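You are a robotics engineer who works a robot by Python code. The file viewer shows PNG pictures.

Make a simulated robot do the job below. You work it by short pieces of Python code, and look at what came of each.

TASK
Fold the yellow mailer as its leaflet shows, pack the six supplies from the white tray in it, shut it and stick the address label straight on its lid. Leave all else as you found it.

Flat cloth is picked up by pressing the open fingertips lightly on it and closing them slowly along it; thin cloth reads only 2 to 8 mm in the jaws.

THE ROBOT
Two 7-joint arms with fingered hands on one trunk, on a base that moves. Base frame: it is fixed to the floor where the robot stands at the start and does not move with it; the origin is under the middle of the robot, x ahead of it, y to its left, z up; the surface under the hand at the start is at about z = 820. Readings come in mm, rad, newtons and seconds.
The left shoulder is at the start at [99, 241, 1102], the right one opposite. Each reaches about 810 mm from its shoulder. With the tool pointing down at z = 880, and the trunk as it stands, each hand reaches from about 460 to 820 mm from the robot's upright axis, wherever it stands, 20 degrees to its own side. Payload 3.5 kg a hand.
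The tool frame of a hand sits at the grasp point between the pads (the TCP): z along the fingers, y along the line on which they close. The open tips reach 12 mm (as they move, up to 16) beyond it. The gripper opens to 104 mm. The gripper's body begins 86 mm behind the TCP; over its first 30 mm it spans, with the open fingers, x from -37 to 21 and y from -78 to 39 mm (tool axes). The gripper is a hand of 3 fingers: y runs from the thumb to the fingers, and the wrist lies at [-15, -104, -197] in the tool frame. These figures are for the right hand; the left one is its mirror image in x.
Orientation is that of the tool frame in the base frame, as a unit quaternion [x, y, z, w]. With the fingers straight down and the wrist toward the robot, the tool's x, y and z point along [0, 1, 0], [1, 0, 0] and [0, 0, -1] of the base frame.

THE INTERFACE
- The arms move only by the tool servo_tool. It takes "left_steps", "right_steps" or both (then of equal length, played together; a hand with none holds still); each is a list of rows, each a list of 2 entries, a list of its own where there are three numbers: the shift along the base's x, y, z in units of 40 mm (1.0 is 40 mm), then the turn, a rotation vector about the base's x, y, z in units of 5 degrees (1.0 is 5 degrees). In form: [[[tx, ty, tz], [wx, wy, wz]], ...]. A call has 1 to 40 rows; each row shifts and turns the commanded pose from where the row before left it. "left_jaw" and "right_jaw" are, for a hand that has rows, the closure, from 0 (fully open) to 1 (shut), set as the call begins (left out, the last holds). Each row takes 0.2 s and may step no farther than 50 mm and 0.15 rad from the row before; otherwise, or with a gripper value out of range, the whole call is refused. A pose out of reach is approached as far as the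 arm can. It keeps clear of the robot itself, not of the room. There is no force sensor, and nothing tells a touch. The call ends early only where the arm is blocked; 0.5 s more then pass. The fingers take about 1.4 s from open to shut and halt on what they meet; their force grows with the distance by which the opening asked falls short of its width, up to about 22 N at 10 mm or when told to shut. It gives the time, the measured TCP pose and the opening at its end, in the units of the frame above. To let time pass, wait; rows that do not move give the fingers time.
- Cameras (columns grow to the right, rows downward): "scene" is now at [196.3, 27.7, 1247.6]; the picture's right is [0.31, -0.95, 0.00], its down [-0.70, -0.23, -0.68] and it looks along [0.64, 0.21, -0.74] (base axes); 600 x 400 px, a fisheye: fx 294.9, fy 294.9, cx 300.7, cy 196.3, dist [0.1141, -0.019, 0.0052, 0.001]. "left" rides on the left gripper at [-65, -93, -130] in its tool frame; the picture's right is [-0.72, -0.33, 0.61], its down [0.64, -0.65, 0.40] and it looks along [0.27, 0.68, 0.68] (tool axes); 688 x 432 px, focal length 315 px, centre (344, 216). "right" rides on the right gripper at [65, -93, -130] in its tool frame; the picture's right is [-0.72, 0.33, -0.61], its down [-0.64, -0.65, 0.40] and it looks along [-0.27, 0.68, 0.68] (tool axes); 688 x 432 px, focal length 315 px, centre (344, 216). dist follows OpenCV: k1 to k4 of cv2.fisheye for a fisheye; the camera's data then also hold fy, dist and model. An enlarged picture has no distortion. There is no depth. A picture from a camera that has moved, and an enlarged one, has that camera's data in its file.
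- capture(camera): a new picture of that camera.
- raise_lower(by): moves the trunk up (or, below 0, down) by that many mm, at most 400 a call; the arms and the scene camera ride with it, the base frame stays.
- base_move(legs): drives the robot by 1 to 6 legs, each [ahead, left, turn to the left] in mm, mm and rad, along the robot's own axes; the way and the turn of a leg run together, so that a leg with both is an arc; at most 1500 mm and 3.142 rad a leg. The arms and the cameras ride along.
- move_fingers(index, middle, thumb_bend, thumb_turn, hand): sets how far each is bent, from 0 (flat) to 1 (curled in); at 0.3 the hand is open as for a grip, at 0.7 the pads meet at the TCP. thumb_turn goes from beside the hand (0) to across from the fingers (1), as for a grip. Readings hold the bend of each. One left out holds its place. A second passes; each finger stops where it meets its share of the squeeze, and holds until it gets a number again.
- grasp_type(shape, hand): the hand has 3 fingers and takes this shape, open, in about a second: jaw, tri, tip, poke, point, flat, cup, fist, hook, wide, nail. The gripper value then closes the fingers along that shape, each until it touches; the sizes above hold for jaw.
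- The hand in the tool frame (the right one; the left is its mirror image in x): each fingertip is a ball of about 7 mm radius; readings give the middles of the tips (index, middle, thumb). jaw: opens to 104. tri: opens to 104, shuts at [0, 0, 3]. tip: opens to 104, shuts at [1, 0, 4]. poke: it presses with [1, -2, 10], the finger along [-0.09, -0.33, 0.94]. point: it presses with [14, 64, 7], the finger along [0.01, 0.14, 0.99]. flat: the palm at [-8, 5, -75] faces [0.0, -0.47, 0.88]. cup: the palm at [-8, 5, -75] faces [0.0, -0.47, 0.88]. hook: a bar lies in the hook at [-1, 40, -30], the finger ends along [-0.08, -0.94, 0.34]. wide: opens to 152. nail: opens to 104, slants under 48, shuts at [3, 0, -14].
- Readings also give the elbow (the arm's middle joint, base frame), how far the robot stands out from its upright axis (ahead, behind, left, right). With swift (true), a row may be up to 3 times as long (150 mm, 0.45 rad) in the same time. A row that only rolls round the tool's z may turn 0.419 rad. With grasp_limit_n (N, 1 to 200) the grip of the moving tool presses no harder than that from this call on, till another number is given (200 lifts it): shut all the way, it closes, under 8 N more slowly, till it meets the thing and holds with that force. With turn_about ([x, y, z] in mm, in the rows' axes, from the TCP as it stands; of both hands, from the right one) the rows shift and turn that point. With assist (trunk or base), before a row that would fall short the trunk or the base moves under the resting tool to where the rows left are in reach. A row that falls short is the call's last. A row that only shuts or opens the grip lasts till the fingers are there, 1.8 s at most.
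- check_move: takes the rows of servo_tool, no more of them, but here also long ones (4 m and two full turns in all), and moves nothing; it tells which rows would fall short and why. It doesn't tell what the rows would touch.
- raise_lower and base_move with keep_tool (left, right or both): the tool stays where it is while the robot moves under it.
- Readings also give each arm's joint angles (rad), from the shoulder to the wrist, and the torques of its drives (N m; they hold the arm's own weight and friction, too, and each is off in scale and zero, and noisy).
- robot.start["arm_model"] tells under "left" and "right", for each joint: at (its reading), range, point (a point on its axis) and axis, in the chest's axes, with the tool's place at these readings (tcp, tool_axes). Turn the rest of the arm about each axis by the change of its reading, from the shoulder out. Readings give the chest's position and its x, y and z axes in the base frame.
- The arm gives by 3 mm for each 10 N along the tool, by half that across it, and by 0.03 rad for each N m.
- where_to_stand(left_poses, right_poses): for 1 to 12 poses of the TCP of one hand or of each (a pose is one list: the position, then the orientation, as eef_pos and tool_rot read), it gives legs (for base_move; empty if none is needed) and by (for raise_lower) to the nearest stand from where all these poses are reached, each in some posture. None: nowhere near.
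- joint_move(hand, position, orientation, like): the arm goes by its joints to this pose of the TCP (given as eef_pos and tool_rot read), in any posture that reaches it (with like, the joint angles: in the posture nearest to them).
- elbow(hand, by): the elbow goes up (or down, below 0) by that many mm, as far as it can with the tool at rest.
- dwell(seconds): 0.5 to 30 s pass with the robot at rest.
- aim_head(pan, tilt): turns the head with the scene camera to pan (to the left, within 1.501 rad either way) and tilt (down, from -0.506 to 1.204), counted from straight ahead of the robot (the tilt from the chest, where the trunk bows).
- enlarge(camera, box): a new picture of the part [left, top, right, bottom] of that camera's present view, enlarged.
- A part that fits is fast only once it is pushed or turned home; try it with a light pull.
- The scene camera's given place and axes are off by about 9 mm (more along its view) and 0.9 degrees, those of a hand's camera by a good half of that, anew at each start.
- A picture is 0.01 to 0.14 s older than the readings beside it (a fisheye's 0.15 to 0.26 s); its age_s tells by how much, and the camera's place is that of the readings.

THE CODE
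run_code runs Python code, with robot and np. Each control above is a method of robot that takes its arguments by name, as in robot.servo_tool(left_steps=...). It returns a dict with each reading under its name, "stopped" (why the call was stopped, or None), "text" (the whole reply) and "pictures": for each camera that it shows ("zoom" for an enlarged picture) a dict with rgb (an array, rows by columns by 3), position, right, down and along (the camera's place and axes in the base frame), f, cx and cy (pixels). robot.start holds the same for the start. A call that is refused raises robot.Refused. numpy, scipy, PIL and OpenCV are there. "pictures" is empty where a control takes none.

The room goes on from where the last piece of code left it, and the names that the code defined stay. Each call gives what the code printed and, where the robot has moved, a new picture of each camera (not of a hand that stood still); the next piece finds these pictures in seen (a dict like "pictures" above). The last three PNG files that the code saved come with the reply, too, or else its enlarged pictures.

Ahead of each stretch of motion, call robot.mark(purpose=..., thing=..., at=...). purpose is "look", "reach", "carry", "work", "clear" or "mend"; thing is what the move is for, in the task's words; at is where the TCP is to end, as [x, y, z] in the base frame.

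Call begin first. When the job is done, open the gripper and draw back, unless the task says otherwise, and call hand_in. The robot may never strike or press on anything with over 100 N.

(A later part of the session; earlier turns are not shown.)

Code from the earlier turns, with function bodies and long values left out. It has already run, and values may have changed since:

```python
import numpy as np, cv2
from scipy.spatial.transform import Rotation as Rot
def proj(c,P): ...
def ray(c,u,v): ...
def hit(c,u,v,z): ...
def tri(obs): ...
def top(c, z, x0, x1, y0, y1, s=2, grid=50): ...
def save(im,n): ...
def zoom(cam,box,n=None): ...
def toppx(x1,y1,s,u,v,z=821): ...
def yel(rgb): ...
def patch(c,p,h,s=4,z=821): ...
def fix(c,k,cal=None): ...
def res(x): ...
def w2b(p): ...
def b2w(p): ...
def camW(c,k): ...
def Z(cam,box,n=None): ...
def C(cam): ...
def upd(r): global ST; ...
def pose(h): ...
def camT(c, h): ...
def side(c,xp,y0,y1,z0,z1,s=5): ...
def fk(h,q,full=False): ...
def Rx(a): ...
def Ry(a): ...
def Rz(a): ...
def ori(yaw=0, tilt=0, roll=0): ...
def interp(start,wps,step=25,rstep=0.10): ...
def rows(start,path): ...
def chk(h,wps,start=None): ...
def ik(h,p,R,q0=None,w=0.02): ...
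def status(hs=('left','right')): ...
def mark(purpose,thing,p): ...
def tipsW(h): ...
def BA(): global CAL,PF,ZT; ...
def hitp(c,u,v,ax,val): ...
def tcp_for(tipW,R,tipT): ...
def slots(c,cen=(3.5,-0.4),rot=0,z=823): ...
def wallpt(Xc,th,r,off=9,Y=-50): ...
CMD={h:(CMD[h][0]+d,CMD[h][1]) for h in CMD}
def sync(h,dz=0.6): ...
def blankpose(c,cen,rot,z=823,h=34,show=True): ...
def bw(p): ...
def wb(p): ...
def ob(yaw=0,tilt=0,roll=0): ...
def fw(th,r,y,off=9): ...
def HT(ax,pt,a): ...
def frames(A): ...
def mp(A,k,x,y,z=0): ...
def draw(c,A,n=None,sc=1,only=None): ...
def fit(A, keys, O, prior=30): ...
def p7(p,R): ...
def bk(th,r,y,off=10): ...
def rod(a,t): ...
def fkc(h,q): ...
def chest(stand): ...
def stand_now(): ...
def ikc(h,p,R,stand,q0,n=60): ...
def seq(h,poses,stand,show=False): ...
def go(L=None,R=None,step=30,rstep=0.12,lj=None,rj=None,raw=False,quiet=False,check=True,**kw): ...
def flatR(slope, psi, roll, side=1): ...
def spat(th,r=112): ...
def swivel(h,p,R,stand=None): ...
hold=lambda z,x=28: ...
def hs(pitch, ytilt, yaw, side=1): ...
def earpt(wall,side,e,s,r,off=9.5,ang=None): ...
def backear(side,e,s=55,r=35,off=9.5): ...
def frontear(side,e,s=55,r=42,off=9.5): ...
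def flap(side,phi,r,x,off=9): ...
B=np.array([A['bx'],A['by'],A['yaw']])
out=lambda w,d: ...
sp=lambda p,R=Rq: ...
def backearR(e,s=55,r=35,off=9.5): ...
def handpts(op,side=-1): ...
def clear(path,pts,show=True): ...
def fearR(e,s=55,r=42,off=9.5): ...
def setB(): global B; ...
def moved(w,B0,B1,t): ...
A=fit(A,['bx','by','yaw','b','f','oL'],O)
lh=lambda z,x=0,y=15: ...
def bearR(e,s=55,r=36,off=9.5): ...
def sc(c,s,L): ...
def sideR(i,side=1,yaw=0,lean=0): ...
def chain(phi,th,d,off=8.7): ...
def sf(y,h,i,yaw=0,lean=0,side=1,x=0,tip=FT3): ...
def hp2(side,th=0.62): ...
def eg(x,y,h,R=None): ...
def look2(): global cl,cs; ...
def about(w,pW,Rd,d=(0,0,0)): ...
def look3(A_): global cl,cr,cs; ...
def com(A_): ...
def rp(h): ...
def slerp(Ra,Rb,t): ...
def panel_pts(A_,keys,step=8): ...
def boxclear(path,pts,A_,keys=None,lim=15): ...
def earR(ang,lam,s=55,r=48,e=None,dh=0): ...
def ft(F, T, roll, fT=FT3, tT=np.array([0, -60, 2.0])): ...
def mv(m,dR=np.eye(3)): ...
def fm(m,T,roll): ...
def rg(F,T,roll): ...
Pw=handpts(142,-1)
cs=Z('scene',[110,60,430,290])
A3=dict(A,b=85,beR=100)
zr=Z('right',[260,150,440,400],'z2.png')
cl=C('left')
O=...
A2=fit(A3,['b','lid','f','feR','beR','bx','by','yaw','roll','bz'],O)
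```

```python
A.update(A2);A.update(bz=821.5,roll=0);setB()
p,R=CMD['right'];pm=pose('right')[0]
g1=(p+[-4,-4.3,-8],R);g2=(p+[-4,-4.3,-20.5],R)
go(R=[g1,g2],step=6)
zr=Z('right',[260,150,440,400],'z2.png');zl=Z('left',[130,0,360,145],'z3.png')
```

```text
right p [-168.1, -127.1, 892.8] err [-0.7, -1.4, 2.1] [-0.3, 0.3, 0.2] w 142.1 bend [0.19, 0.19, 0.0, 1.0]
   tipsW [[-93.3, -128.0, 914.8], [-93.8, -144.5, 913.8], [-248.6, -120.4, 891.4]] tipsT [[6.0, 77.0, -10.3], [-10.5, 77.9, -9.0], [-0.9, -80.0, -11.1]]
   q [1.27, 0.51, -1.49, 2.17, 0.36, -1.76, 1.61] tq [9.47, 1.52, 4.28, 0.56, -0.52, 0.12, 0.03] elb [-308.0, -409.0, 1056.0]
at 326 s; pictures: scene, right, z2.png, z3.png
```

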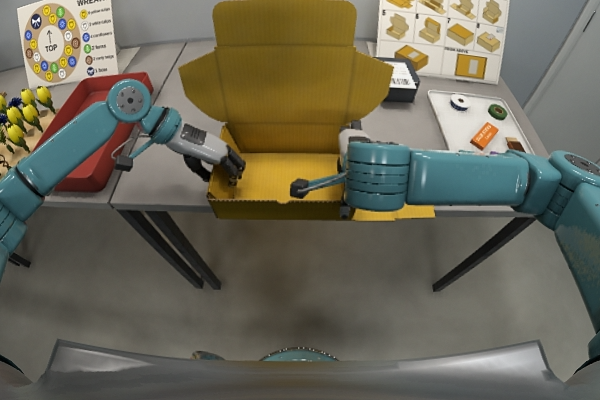

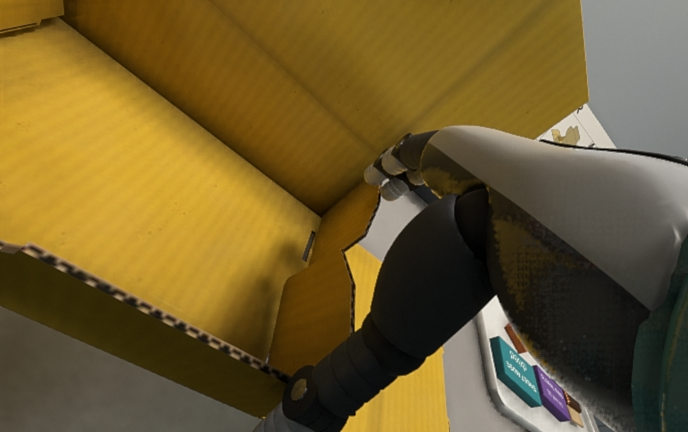

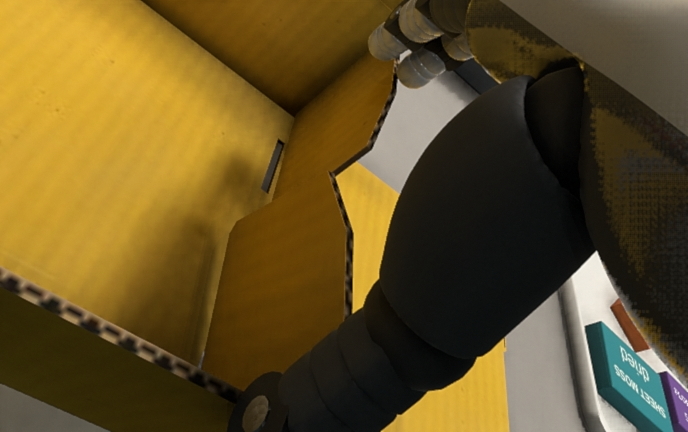

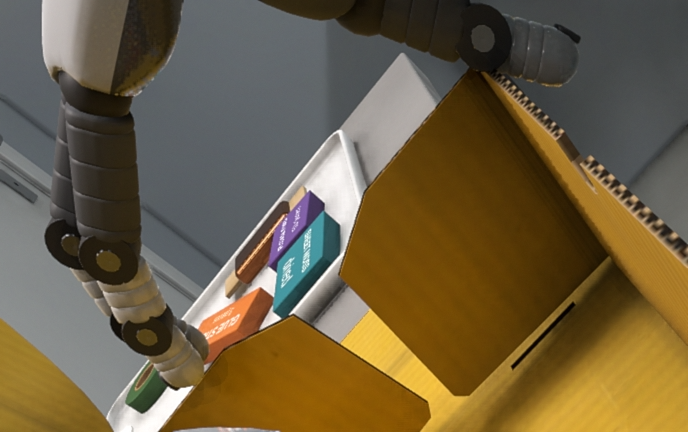

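```python
p,R=CMD['right']
g3=(p+[0,0,-9],R)
mark('work','mailer front and back walls',g3[0])
Pr=[(p,R)]*2+interp(CMD['right'],[g3],1.5)
go(L=[CMD['left']]*len(Pr),R=Pr,raw=True,lj=0.55,rj=0.24)
zr=Z('right',[260,150,440,400],'z2.png');zl=Z('left',[130,0,500,270],'z3.png');zs=Z('scene',[180,110,290,230],'z1.png')
```

```text
left p [-160.6, 113.3, 858.2] err [1.2, 0.5, -1.3] [0.0, 0.3, 0.1] w 52.9 bend [0.48, 0.48, 0.51, 1.0]
   tipsW [[-165.9, 76.9, 856.1], [-149.6, 78.0, 855.9], [-160.4, 144.2, 853.2]] tipsT [[-5.5, 36.2, 4.0], [10.8, 35.2, 4.1], [0.5, -31.1, 3.4]]
   q [1.09, 0.77, -1.05, 1.61, 1.69, -1.19, -0.96] tq [7.84, 2.28, 7.43, 2.77, 0.3, 0.17, 0.06] elb [-376.0, 387.0, 1045.0]
right p [-166.2, -126.5, 888.8] err [1.2, -0.8, 7.1] [-0.3, -1.8, 0.0] w 120.1 bend [0.3, 0.24, 0.14, 0.98]
   tipsW [[-105.6, -126.6, 899.4], [-99.5, -144.0, 904.4], [-229.0, -119.8, 877.8]] tipsT [[5.7, 61.2, 1.1], [-11.0, 69.8, -2.3], [0.6, -64.1, -1.3]]
   q [1.26, 0.51, -1.52, 2.17, 0.3, -1.75, 1.62] tq [5.79, 1.21, 1.45, -0.18, 1.09, 0.15, 0.04] elb [-313.0, -409.0, 1052.0]
at 330 s; pictures: scene, right, left, z2.png, z3.png, z1.png
```

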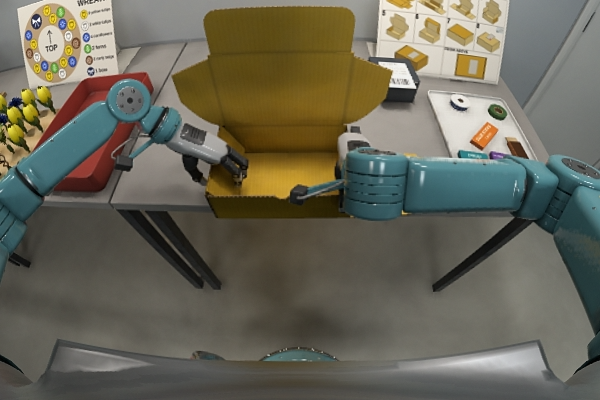

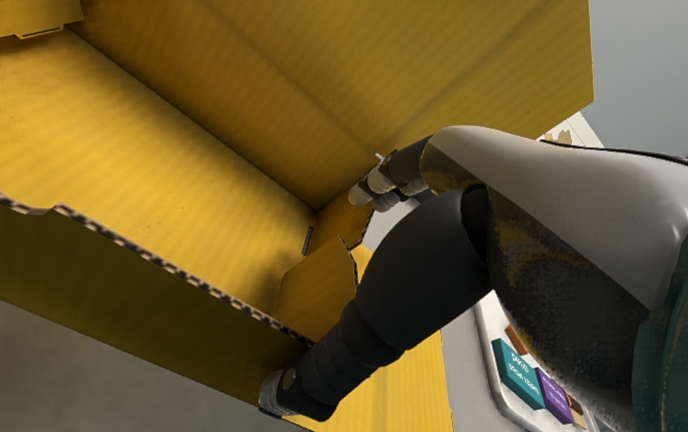

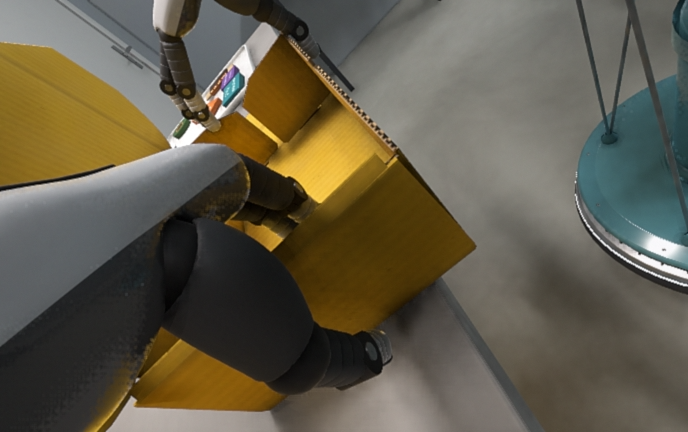

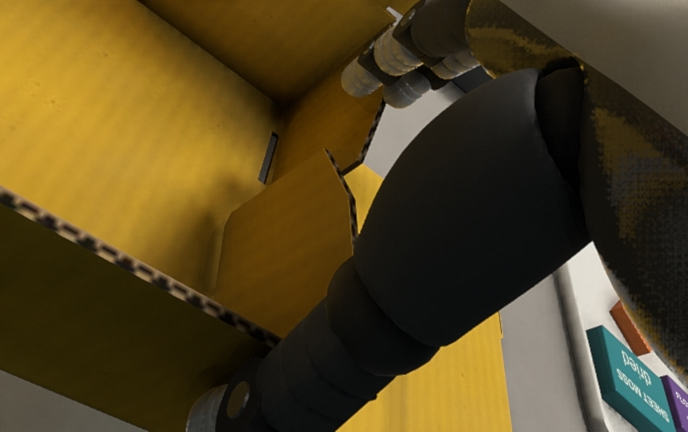

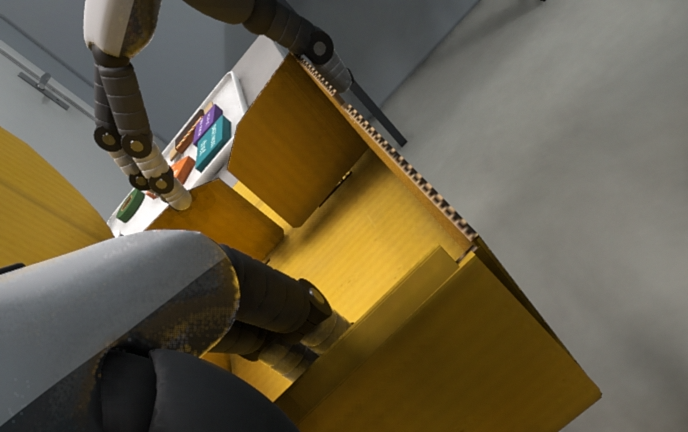

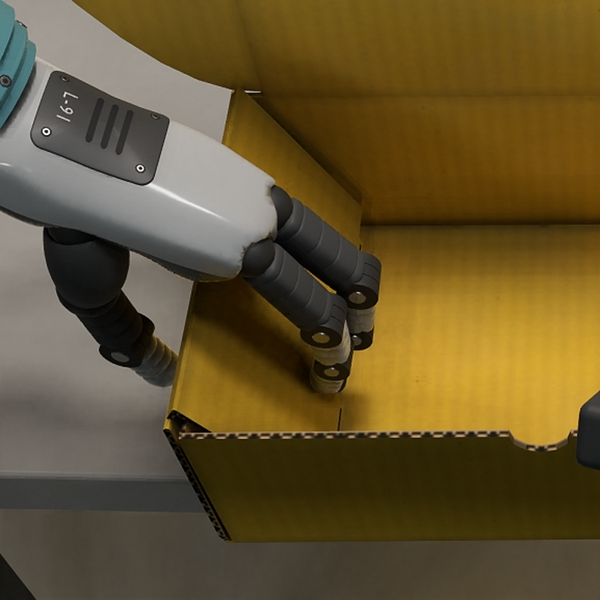

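```python
p,R=CMD['left'];w=(p+[0,0,-6],R)
mark('work','mailer left inner wall',w[0])
path=interp(CMD['left'],[w],2);path=path+[path[-1]]*9
go(L=path,raw=True,lj=1.0)
zr=Z('right',[0,0,130,100],'z2.png');zl=Z('left',[130,0,500,270],'z3.png');zs=Z('scene',[180,110,290,230],'z1.png')
```

```text
left p [-161.1, 112.4, 852.6] err [0.7, -0.4, -0.9] [0.0, 0.3, 0.1] w 42.8 bend [0.46, 0.47, 0.63, 1.0]
   tipsW [[-166.8, 73.9, 850.1], [-149.8, 74.4, 850.8], [-161.4, 128.7, 848.5]] tipsT [[-6.0, 38.2, 4.5], [11.0, 37.9, 3.7], [-0.2, -16.5, 3.3]]
   q [1.07, 0.76, -1.05, 1.6, 1.68, -1.18, -0.97] tq [7.74, 2.07, 7.38, 2.55, 0.26, 0.25, 0.07] elb [-375.0, 384.0, 1044.0]
at 334 s; pictures: scene, left, z2.png, z3.png, z1.png
```

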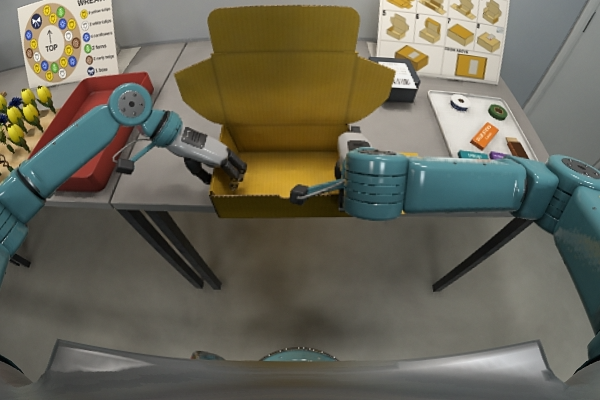

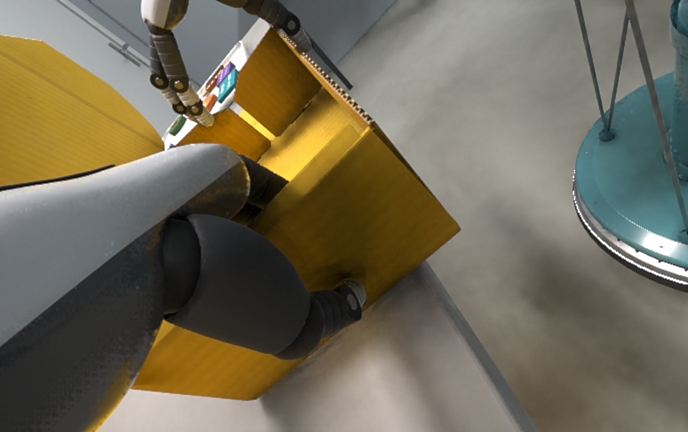

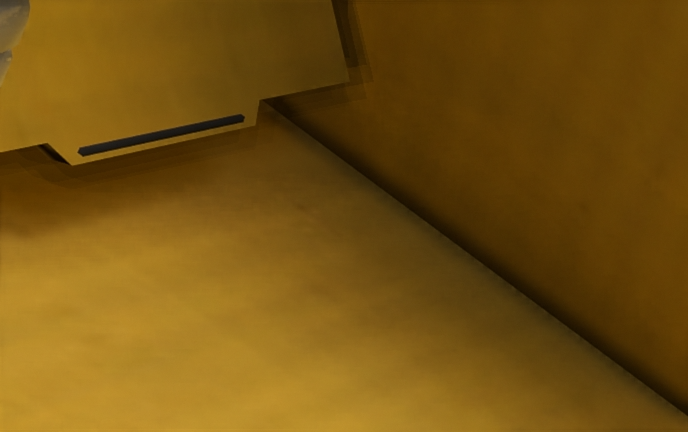

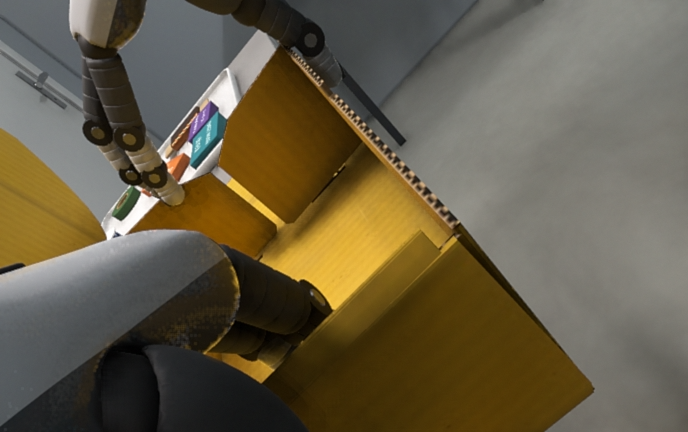

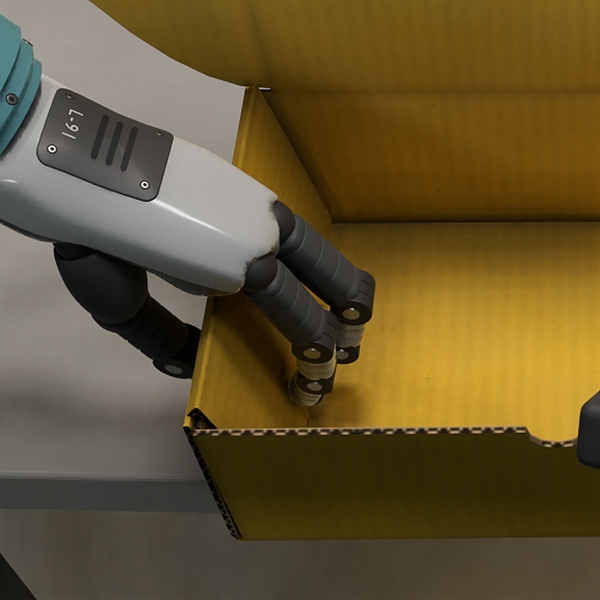

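```python
r=upd(robot.dwell(seconds=0.5));status()
zr=Z('right',[0,0,130,100],'z2.png');zl=Z('left',[330,90,500,270],'z3.png');zs=Z('scene',[180,110,290,230],'z1.png')
```

```text
left p [-160.7, 114.4, 850.5] err [1.1, 1.7, -3.0] [0.3, 0.2, 0.2] w 24.9 bend [0.57, 0.57, 0.77, 1.0]
   tipsW [[-166.4, 90.5, 848.2], [-149.0, 89.8, 848.5], [-161.0, 117.8, 849.9]] tipsT [[-5.9, 23.7, 3.4], [11.5, 24.6, 3.1], [-0.2, -3.4, 0.4]]
   q [1.07, 0.77, -1.05, 1.6, 1.68, -1.19, -0.97] tq [8.29, -0.07, 8.19, 3.7, 0.79, 0.97, 0.1] elb [-375.0, 388.0, 1043.0]
right p [-166.4, -126.8, 887.6] err [1.0, -1.1, 5.9] [-0.3, -1.8, 0.1] w 118.4 bend [0.32, 0.23, 0.38, 0.98]
   tipsW [[-108.5, -126.6, 897.9], [-97.9, -144.0, 903.3], [-226.4, -121.0, 878.1]] tipsT [[5.7, 58.5, 0.9], [-10.6, 71.5, -2.0], [0.0, -61.0, -2.2]]
   q [1.26, 0.51, -1.52, 2.16, 0.3, -1.75, 1.62] tq [6.31, 0.9, 2.05, 0.85, 1.37, 0.25, 0.03] elb [-313.0, -409.0, 1052.0]
at 335 s; pictures: scene, left, z2.png, z3.png, z1.png
```

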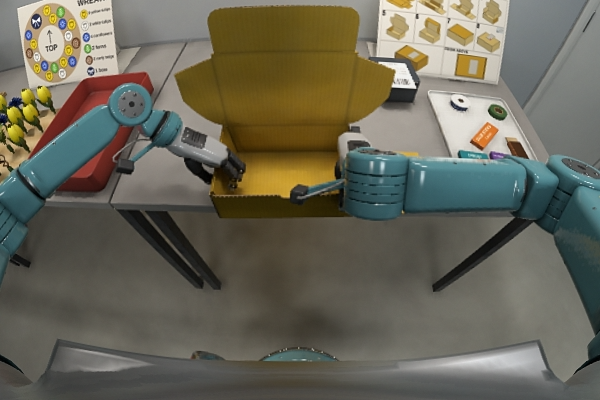

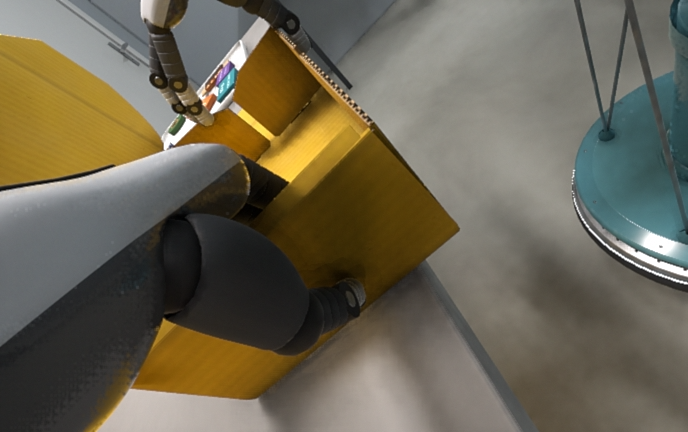

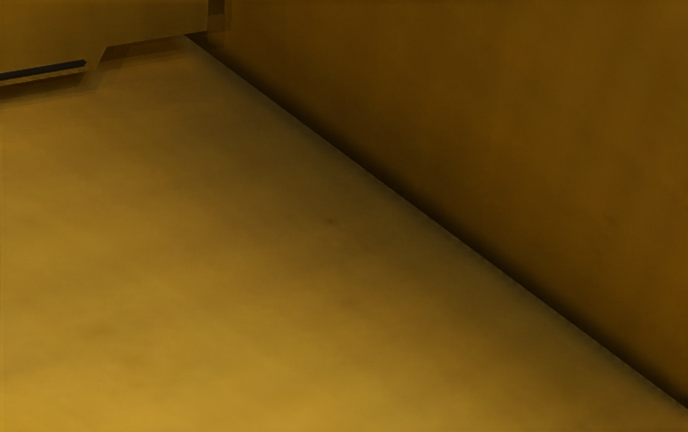

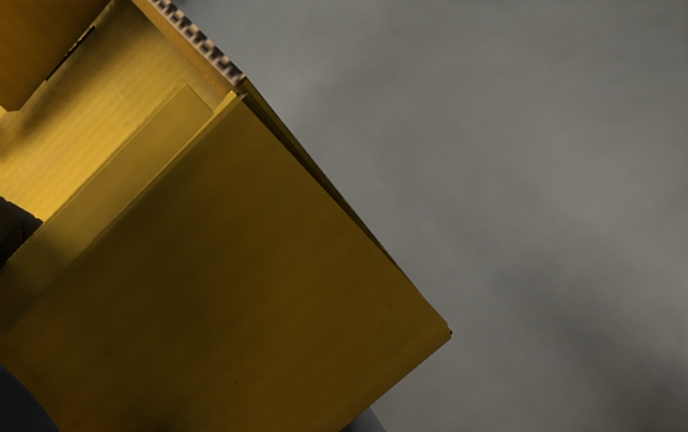

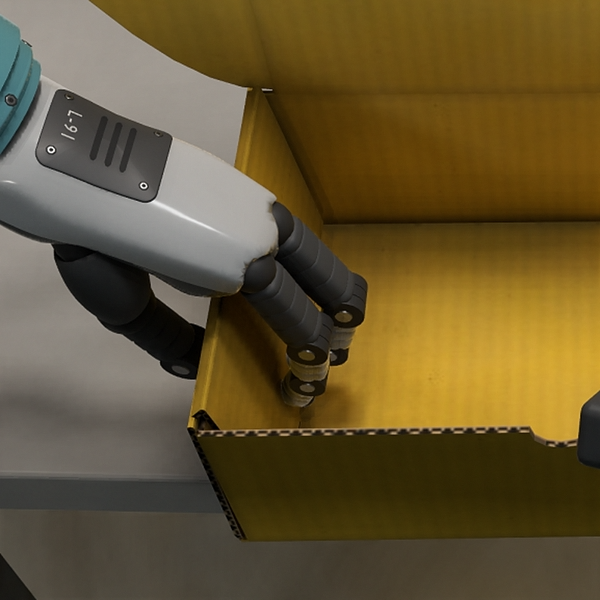

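```python
zs2=Z('scene',[205,180,245,220],'z1.png');cr=C('right');cl=C('left');zs3=Z('scene',[205,115,255,165],'z4.png')
zr=Z('right',[0,0,90,57],'z2.png')
```

```text
at 335 s; pictures: z1.png, z4.png, z2.png
```

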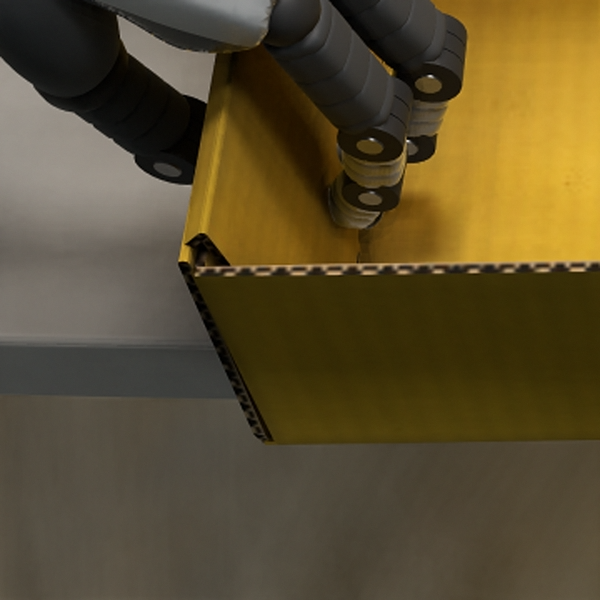

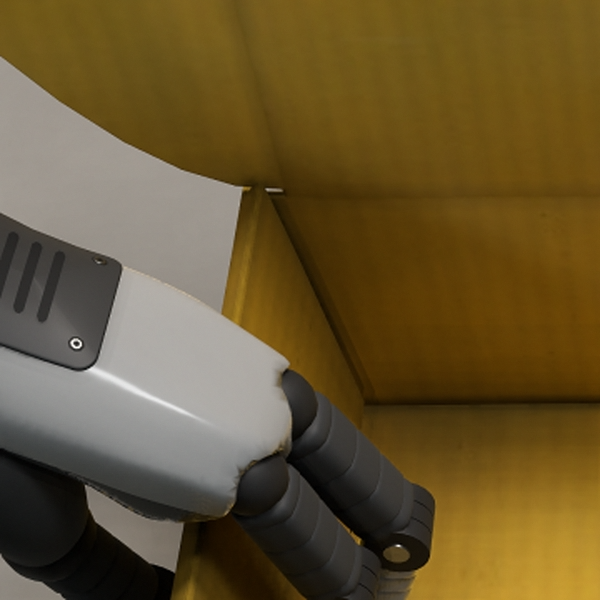

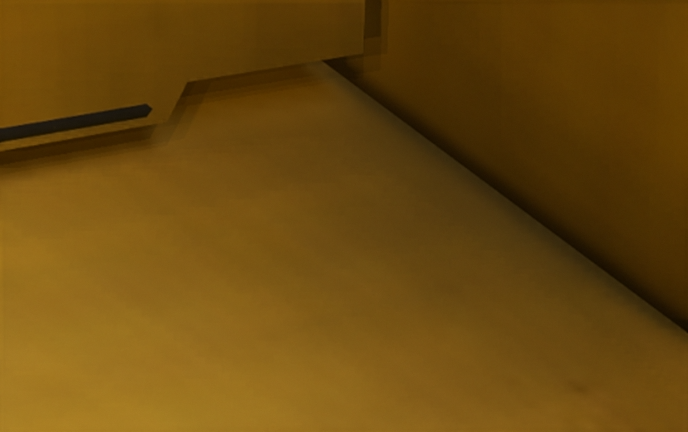

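```python
cs=Z('scene',[110,60,430,290])
O=sc(zs2,1,[(184,264,'oL',-85.5,215),(203,238,'sL',-82,222),(263,440,'base',-84,131.5),(199,270,'f',-167.5,128)])+sc(zs3,1,[(260,187,'sL',82,222,-1.5),(364,404,'iL',79,302,-1.5),(600,403,'base',82.5,58)])[:2]+\
  sc(zr,1,[(364,54,'iL',79,302,-1.5),(168,123,'iL',58,305.5,-1.5)])+sc(cr,1,[(314,208,'base',82.5,-126,1.5)])+sc(cl,1,[(460,229,'base',-84,131.5),(255,400,'base',84,131.5),(277,27,'f',-167.5,-128)])
A2=fit(dict(A,f=89,b=90,sL=48,iL=124),['f','oL','sL','iL','bx','by','yaw','bz'],O)
Tb=np.linalg.inv(frames(A2)['base'])
for xy in [(58,305.5),(79,302),(82,222)]: print(xy,(Tb@np.r_[mp(A2,'iL',*xy),1])[:3].round(1))
draw(cs,A2,'d0.png',sc=1.6);draw(zs2,A2,'d1.png');draw(zr,A2,'d2.png')
```

```text
{'f': np.float64(87.9), 'oL': np.float64(90.9), 'sL': np.float64(46.0), 'iL': np.float64(125.3), 'bx': np.float64(-131.6), 'by': np.float64(-17.1), 'yaw': np.float64(2.6), 'bz': np.float64(823.5)} res [-0.0, -0.2, 1.0, 0.1, 1.4, 1.3, -6.0, -0.2, -7.0, -3.8, -5.1, -4.6, 5.0, -0.5, -10.9, 8.9, 7.4, 5.4, -0.5, 2.0, 2.1, -0.2, -9.1, -2.8]
(58, 305.5) [ 58.  113.7   5.5]
(79, 302) [ 79.  114.2   9. ]
(82, 222) [ 82.  125.1  88.3]
at 335 s; pictures: d0.png, d1.png, d2.png
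```

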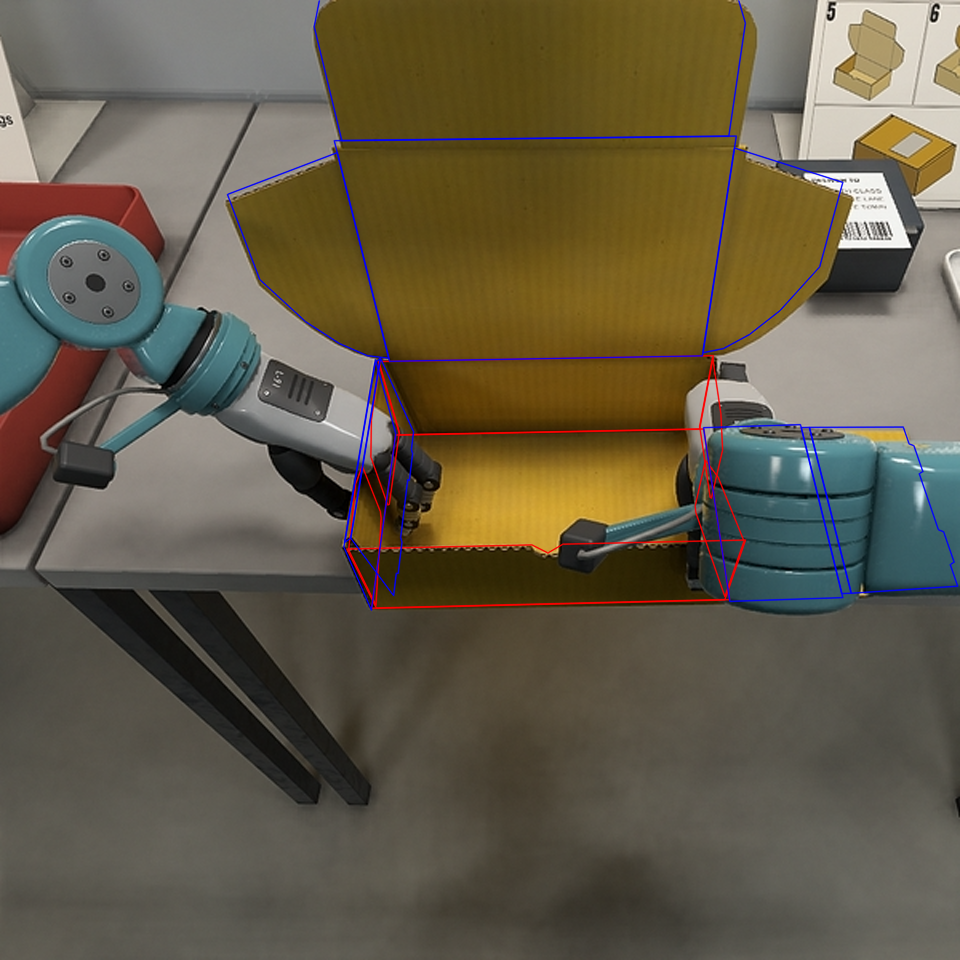

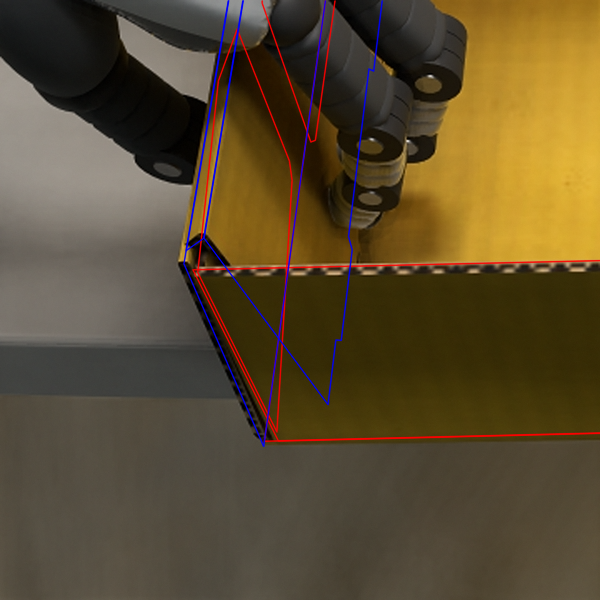

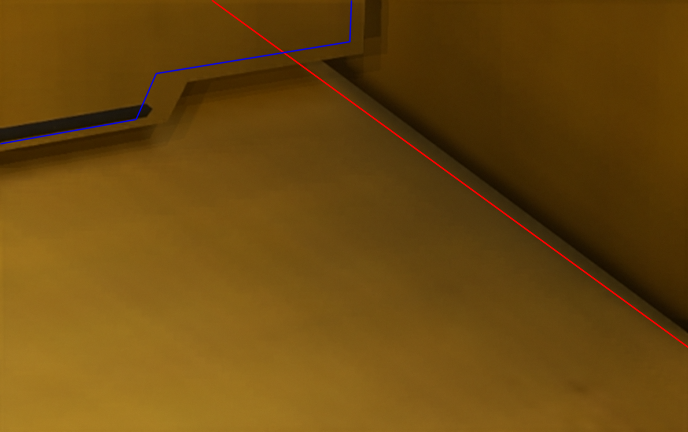

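```python
A.update(A2);A.update(bz=821.5);setB()
p,R=CMD['left'];w=(p+[0,0,-12],R)
path=interp(CMD['left'],[w],2)
go(L=path,raw=True)
zs2=Z('scene',[205,180,245,220],'z1.png');zr=Z('right',[0,0,90,57],'z2.png')
```

```text
left p [-160.3, 115.6, 845.0] err [1.5, 2.9, 3.5] [-0.2, -0.1, 0.2] w 24.0 bend [0.59, 0.59, 0.76, 1.0]
   tipsW [[-164.9, 91.5, 842.5], [-148.3, 92.6, 843.8], [-161.4, 117.6, 845.0]] tipsT [[-4.8, 23.9, 3.8], [11.8, 23.0, 2.5], [-1.0, -2.0, -0.1]]
   q [1.06, 0.76, -1.05, 1.59, 1.68, -1.18, -0.99] tq [4.32, -0.13, 2.39, 2.49, 0.17, 0.7, -0.02] elb [-379.0, 385.0, 1041.0]
at 336 s; pictures: scene, right, left, z1.png, z2.png
```

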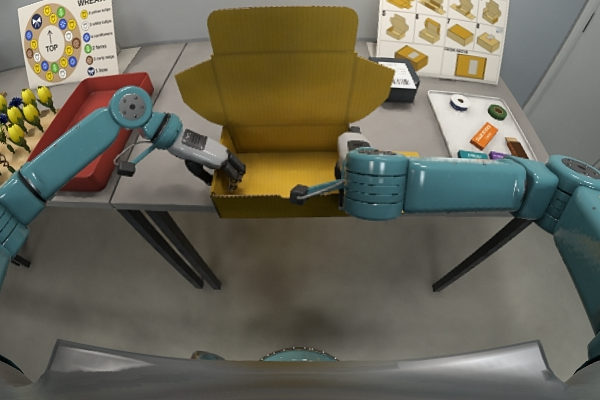

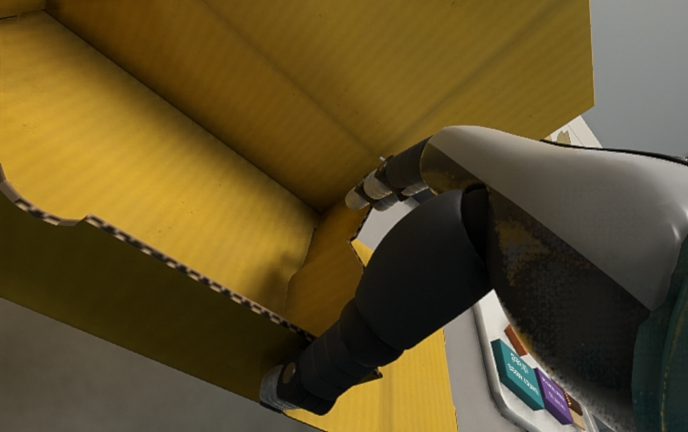

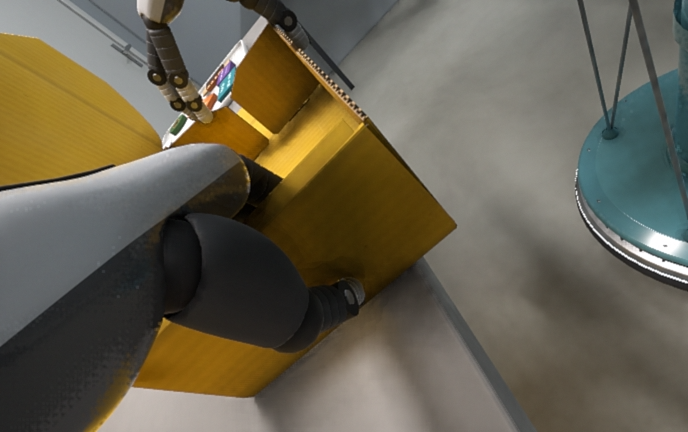

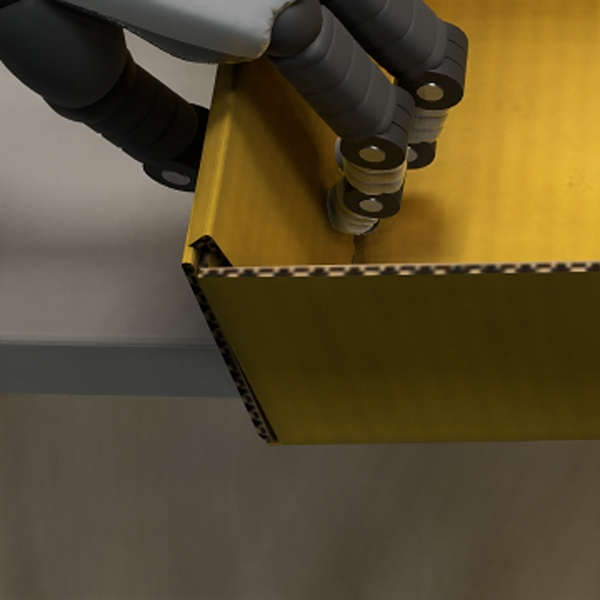

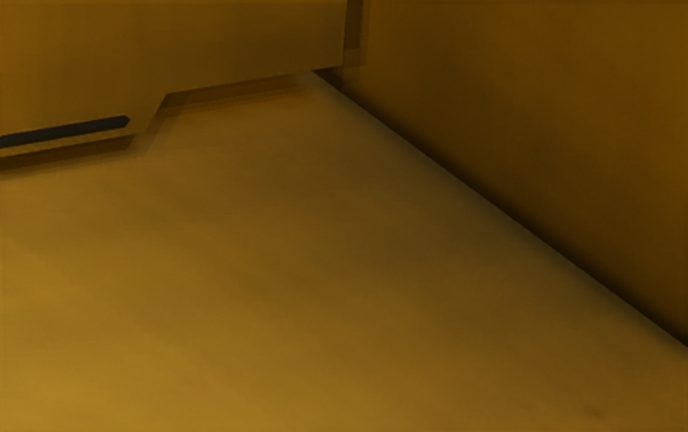

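```python
p,R=CMD['left'];axB=Rz(B[2])@np.array([0,1.,0])
piv=tipsW('left').mean(0)+[0,0,-3]
w=about(CMD['left'],piv,Rot.from_rotvec(np.radians(19)*axB).as_matrix(),[0,0,-3])
print(w[0],w[1][:,2],chk('left',[w])['text'][:30]);boxclear([w],handpts(10,1),A,['lid','wL','b'],lim=60)
go(L=[w],rstep=0.045)
zs2=Z('scene',[190,140,270,220],'z1.png');zr=Z('right',[0,0,90,57],'z2.png')
```

```text
[-161.4   112.75  839.46] [-0.32 -0.07 -0.94] every row is in reach
left fin
1 {'lid': (51, 'flange', 0), 'wL': (8, 'wrist', 0), 'b': (55, 'mcpm', 0)}
left p [-161.1, 114.0, 843.6] err [0.3, 1.3, 4.1] [0.1, -0.6, 0.1] w 20.9 bend [0.61, 0.61, 0.75, 1.0]
   tipsW [[-166.8, 92.5, 843.3], [-150.9, 92.9, 840.3], [-161.8, 115.2, 844.1]] tipsT [[-5.4, 21.3, 3.5], [10.7, 21.2, 1.3], [-0.8, -1.1, -0.3]]
   q [1.14, 0.58, -1.07, 1.2, 1.84, -1.45, -1.02] tq [6.32, -0.85, 2.93, 2.95, 0.01, 0.96, 0.02] elb [-339.0, 343.0, 1042.0]
at 339 s; pictures: scene, right, left, z1.png, z2.png
```

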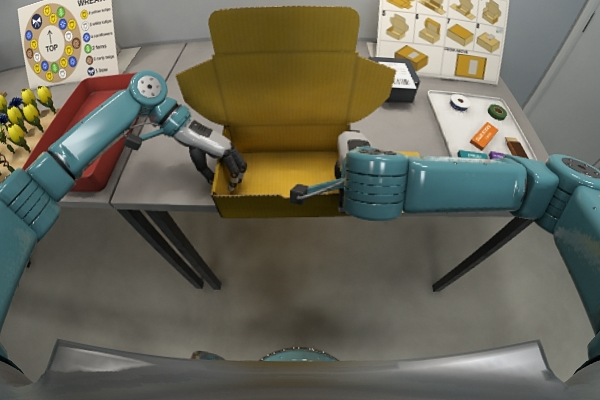

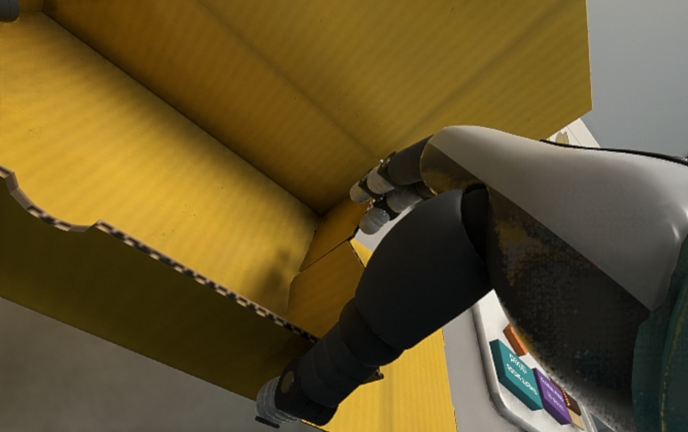

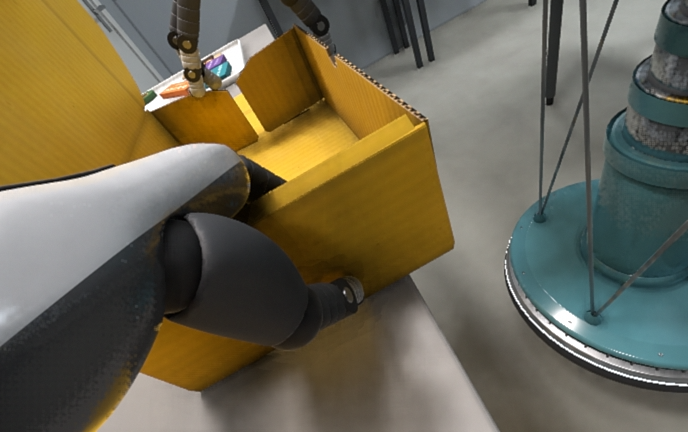

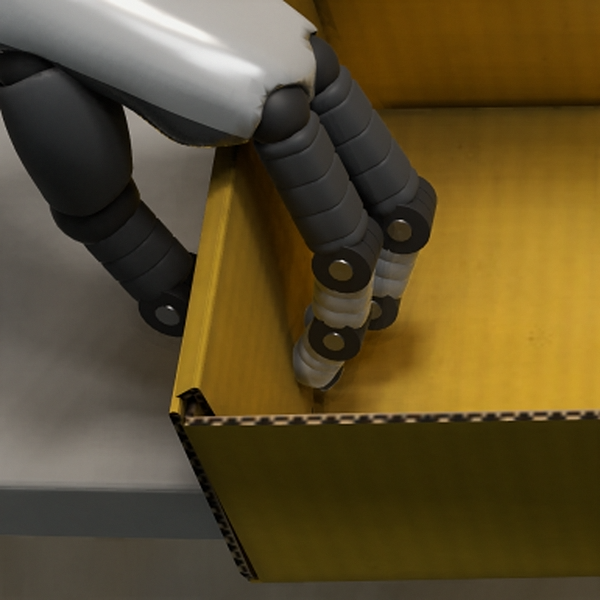

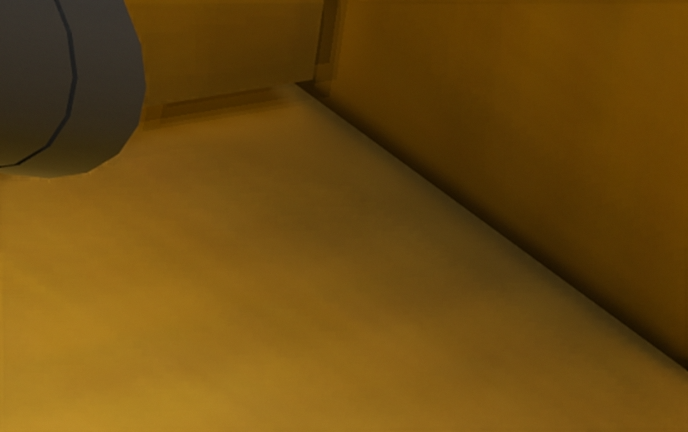

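```python
p,R=CMD['left'];w=(p+[0,0,-8],R)
go(L=[w],step=1.6);status(('right',))
zs2=Z('scene',[190,140,270,220],'z1.png');zr=Z('right',[0,0,90,57],'z2.png');zl=Z('left',[340,90,470,170],'z3.png')
```

```text
left p [-159.0, 111.5, 841.0] err [2.4, -1.2, 9.5] [-0.5, -1.1, 0.2] w 17.8 bend [0.6, 0.62, 0.74, 1.0]
   tipsW [[-163.9, 90.7, 840.7], [-148.4, 91.0, 837.7], [-160.8, 109.5, 841.4]] tipsT [[-4.6, 20.6, 3.4], [11.1, 20.5, 1.4], [-1.8, 2.0, 0.3]]
   q [1.14, 0.58, -1.06, 1.2, 1.84, -1.44, -1.03] tq [3.07, 1.52, -1.26, 0.63, -1.31, 0.38, -0.12] elb [-342.0, 339.0, 1038.0]
right p [-168.5, -127.7, 882.7] err [-1.1, -2.0, 1.0] [-0.2, -0.2, 0.1] w 115.8 bend [0.28, 0.26, 0.12, 0.97]
   tipsW [[-104.9, -127.9, 892.8], [-104.4, -145.5, 893.7], [-232.3, -121.4, 875.1]] tipsT [[5.8, 64.1, 0.3], [-11.6, 66.4, -0.2], [0.1, -64.5, -2.9]]
   q [1.25, 0.51, -1.51, 2.15, 0.32, -1.74, 1.62] tq [10.72, 1.07, 5.13, 1.75, -0.36, 0.0, 0.06] elb [-312.0, -410.0, 1048.0]
at 341 s; pictures: scene, right, left, z1.png, z2.png, z3.png
```

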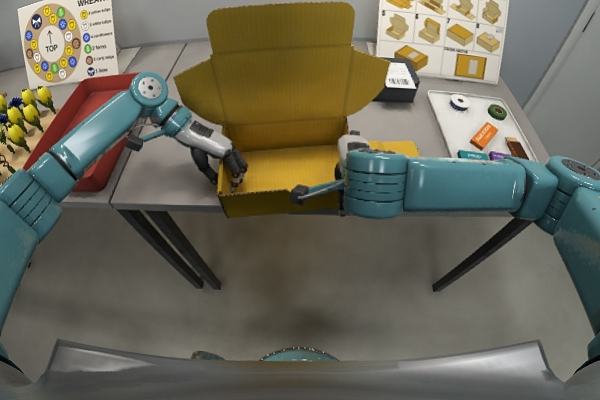

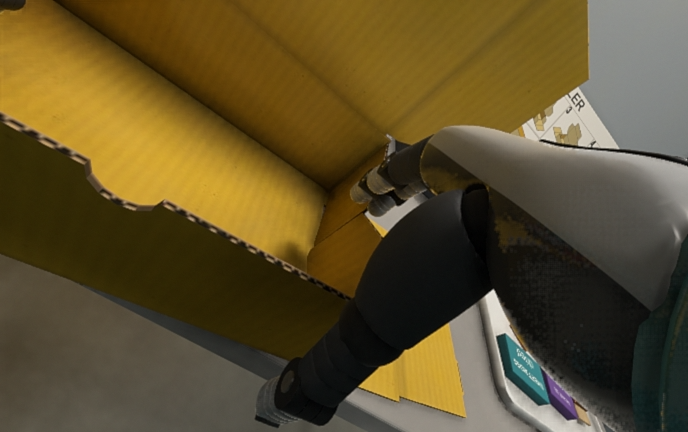

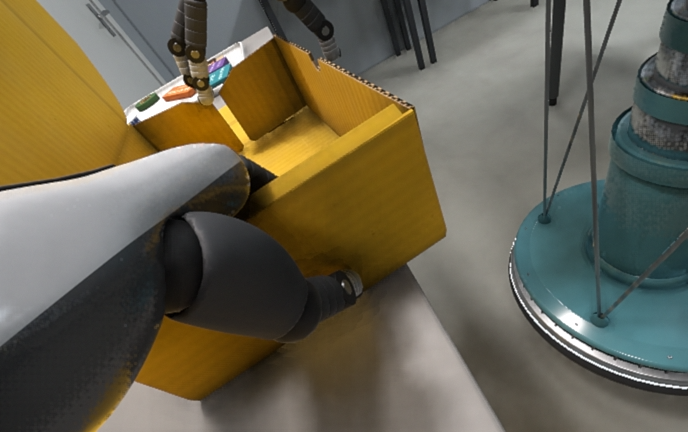

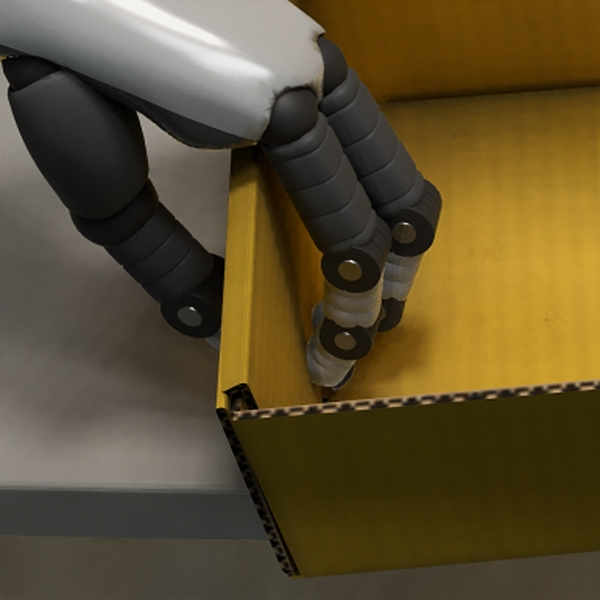

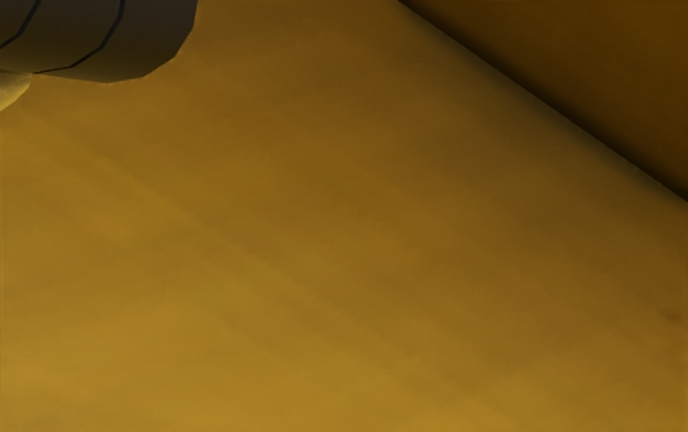

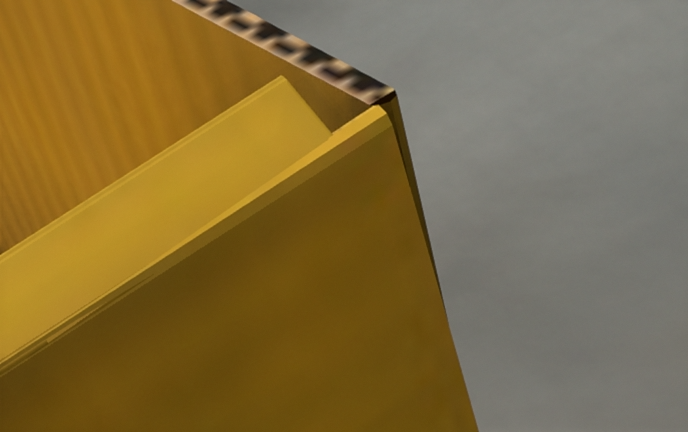

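```python
p,R=CMD['left'];w=(p+[0,-1,-5],R)
go(L=[w],step=1.7)
zs2=Z('scene',[205,175,245,215],'z1.png');zs3=Z('scene',[212,125,262,175],'z2.png');zl=Z('left',[340,90,470,170],'z3.png')
```

```text
left p [-157.8, 111.9, 840.3] err [3.6, 0.1, 13.8] [-0.7, -1.3, 0.1] w 18.0 bend [0.61, 0.62, 0.74, 1.0]
   tipsW [[-162.7, 91.1, 840.0], [-147.1, 91.3, 837.2], [-159.5, 109.8, 840.7]] tipsT [[-4.6, 20.6, 3.4], [11.1, 20.5, 1.4], [-1.8, 2.0, 0.3]]
   q [1.14, 0.57, -1.06, 1.19, 1.84, -1.44, -1.04] tq [0.52, -0.16, -4.56, -0.78, -2.0, 1.1, -0.18] elb [-342.0, 342.0, 1040.0]
at 342 s; pictures: scene, z1.png, z2.png, z3.png
```

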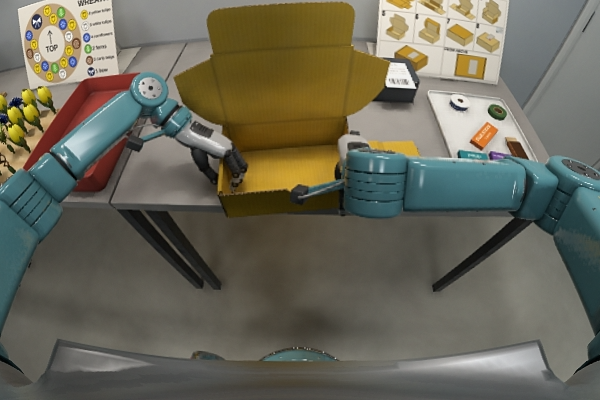

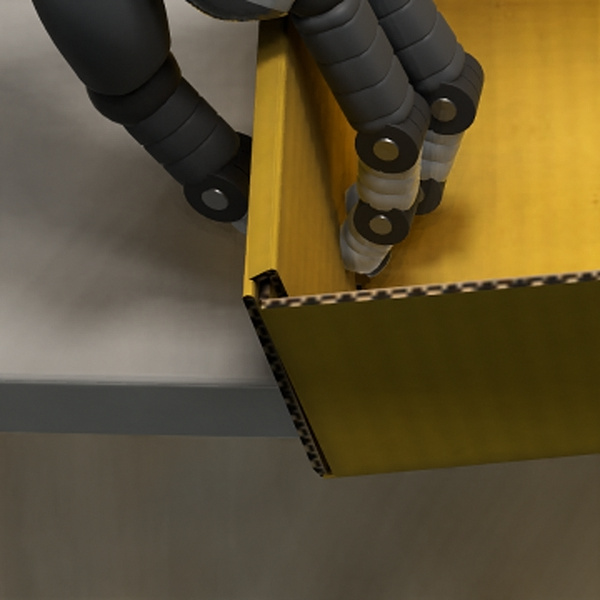

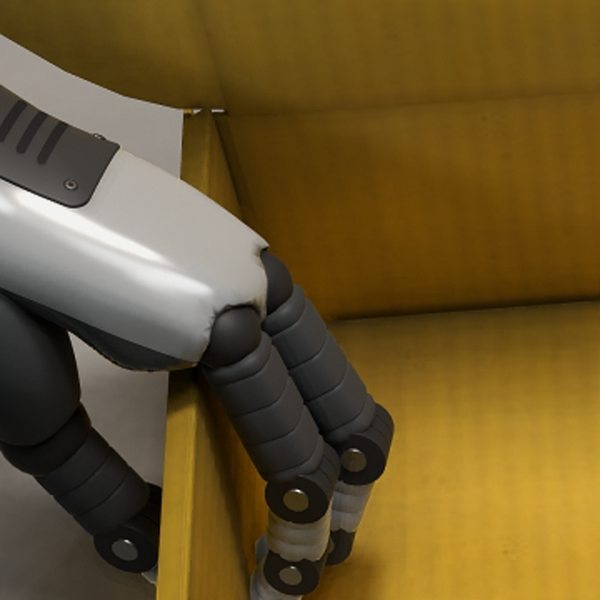

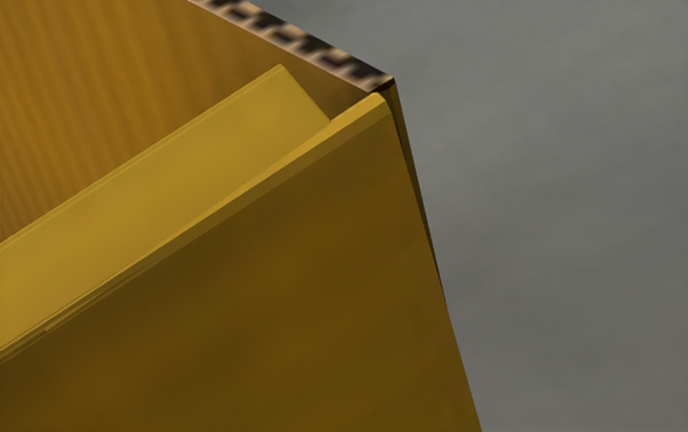

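```python
cs=Z('scene',[110,60,430,290]);cr=C('right');cl=C('left')
A.update(f=88,b=89,lid=0,oL=90,sL=75,iL=105,yaw=7,bx=-122,by=-25,beR=95);setB()
draw(cs,A,'d0.png',sc=1.6)
p,R=CMD['right'];Rv=Rz(-20)@Rz(-B[2])@sideR(15,-1,0,-12)
Wv=[(p+[0,0,26],R),(np.array([-185,-175,945.]),slerp(R,Rv,0.5)),(np.array([-205,-250,950.]),Rv)]
print(chk('right',Wv)['text'][:60]);boxclear(interp(CMD['right'],Wv,15,0.1)[2:],Pw,A,lim=20)
draw(cr,A,'d1.png',sc=1.2)
```

```text
every row is in reach
right fingertips at the last pose, as 
14 {}
at 342 s; pictures: scene, d0.png, d1.png
```

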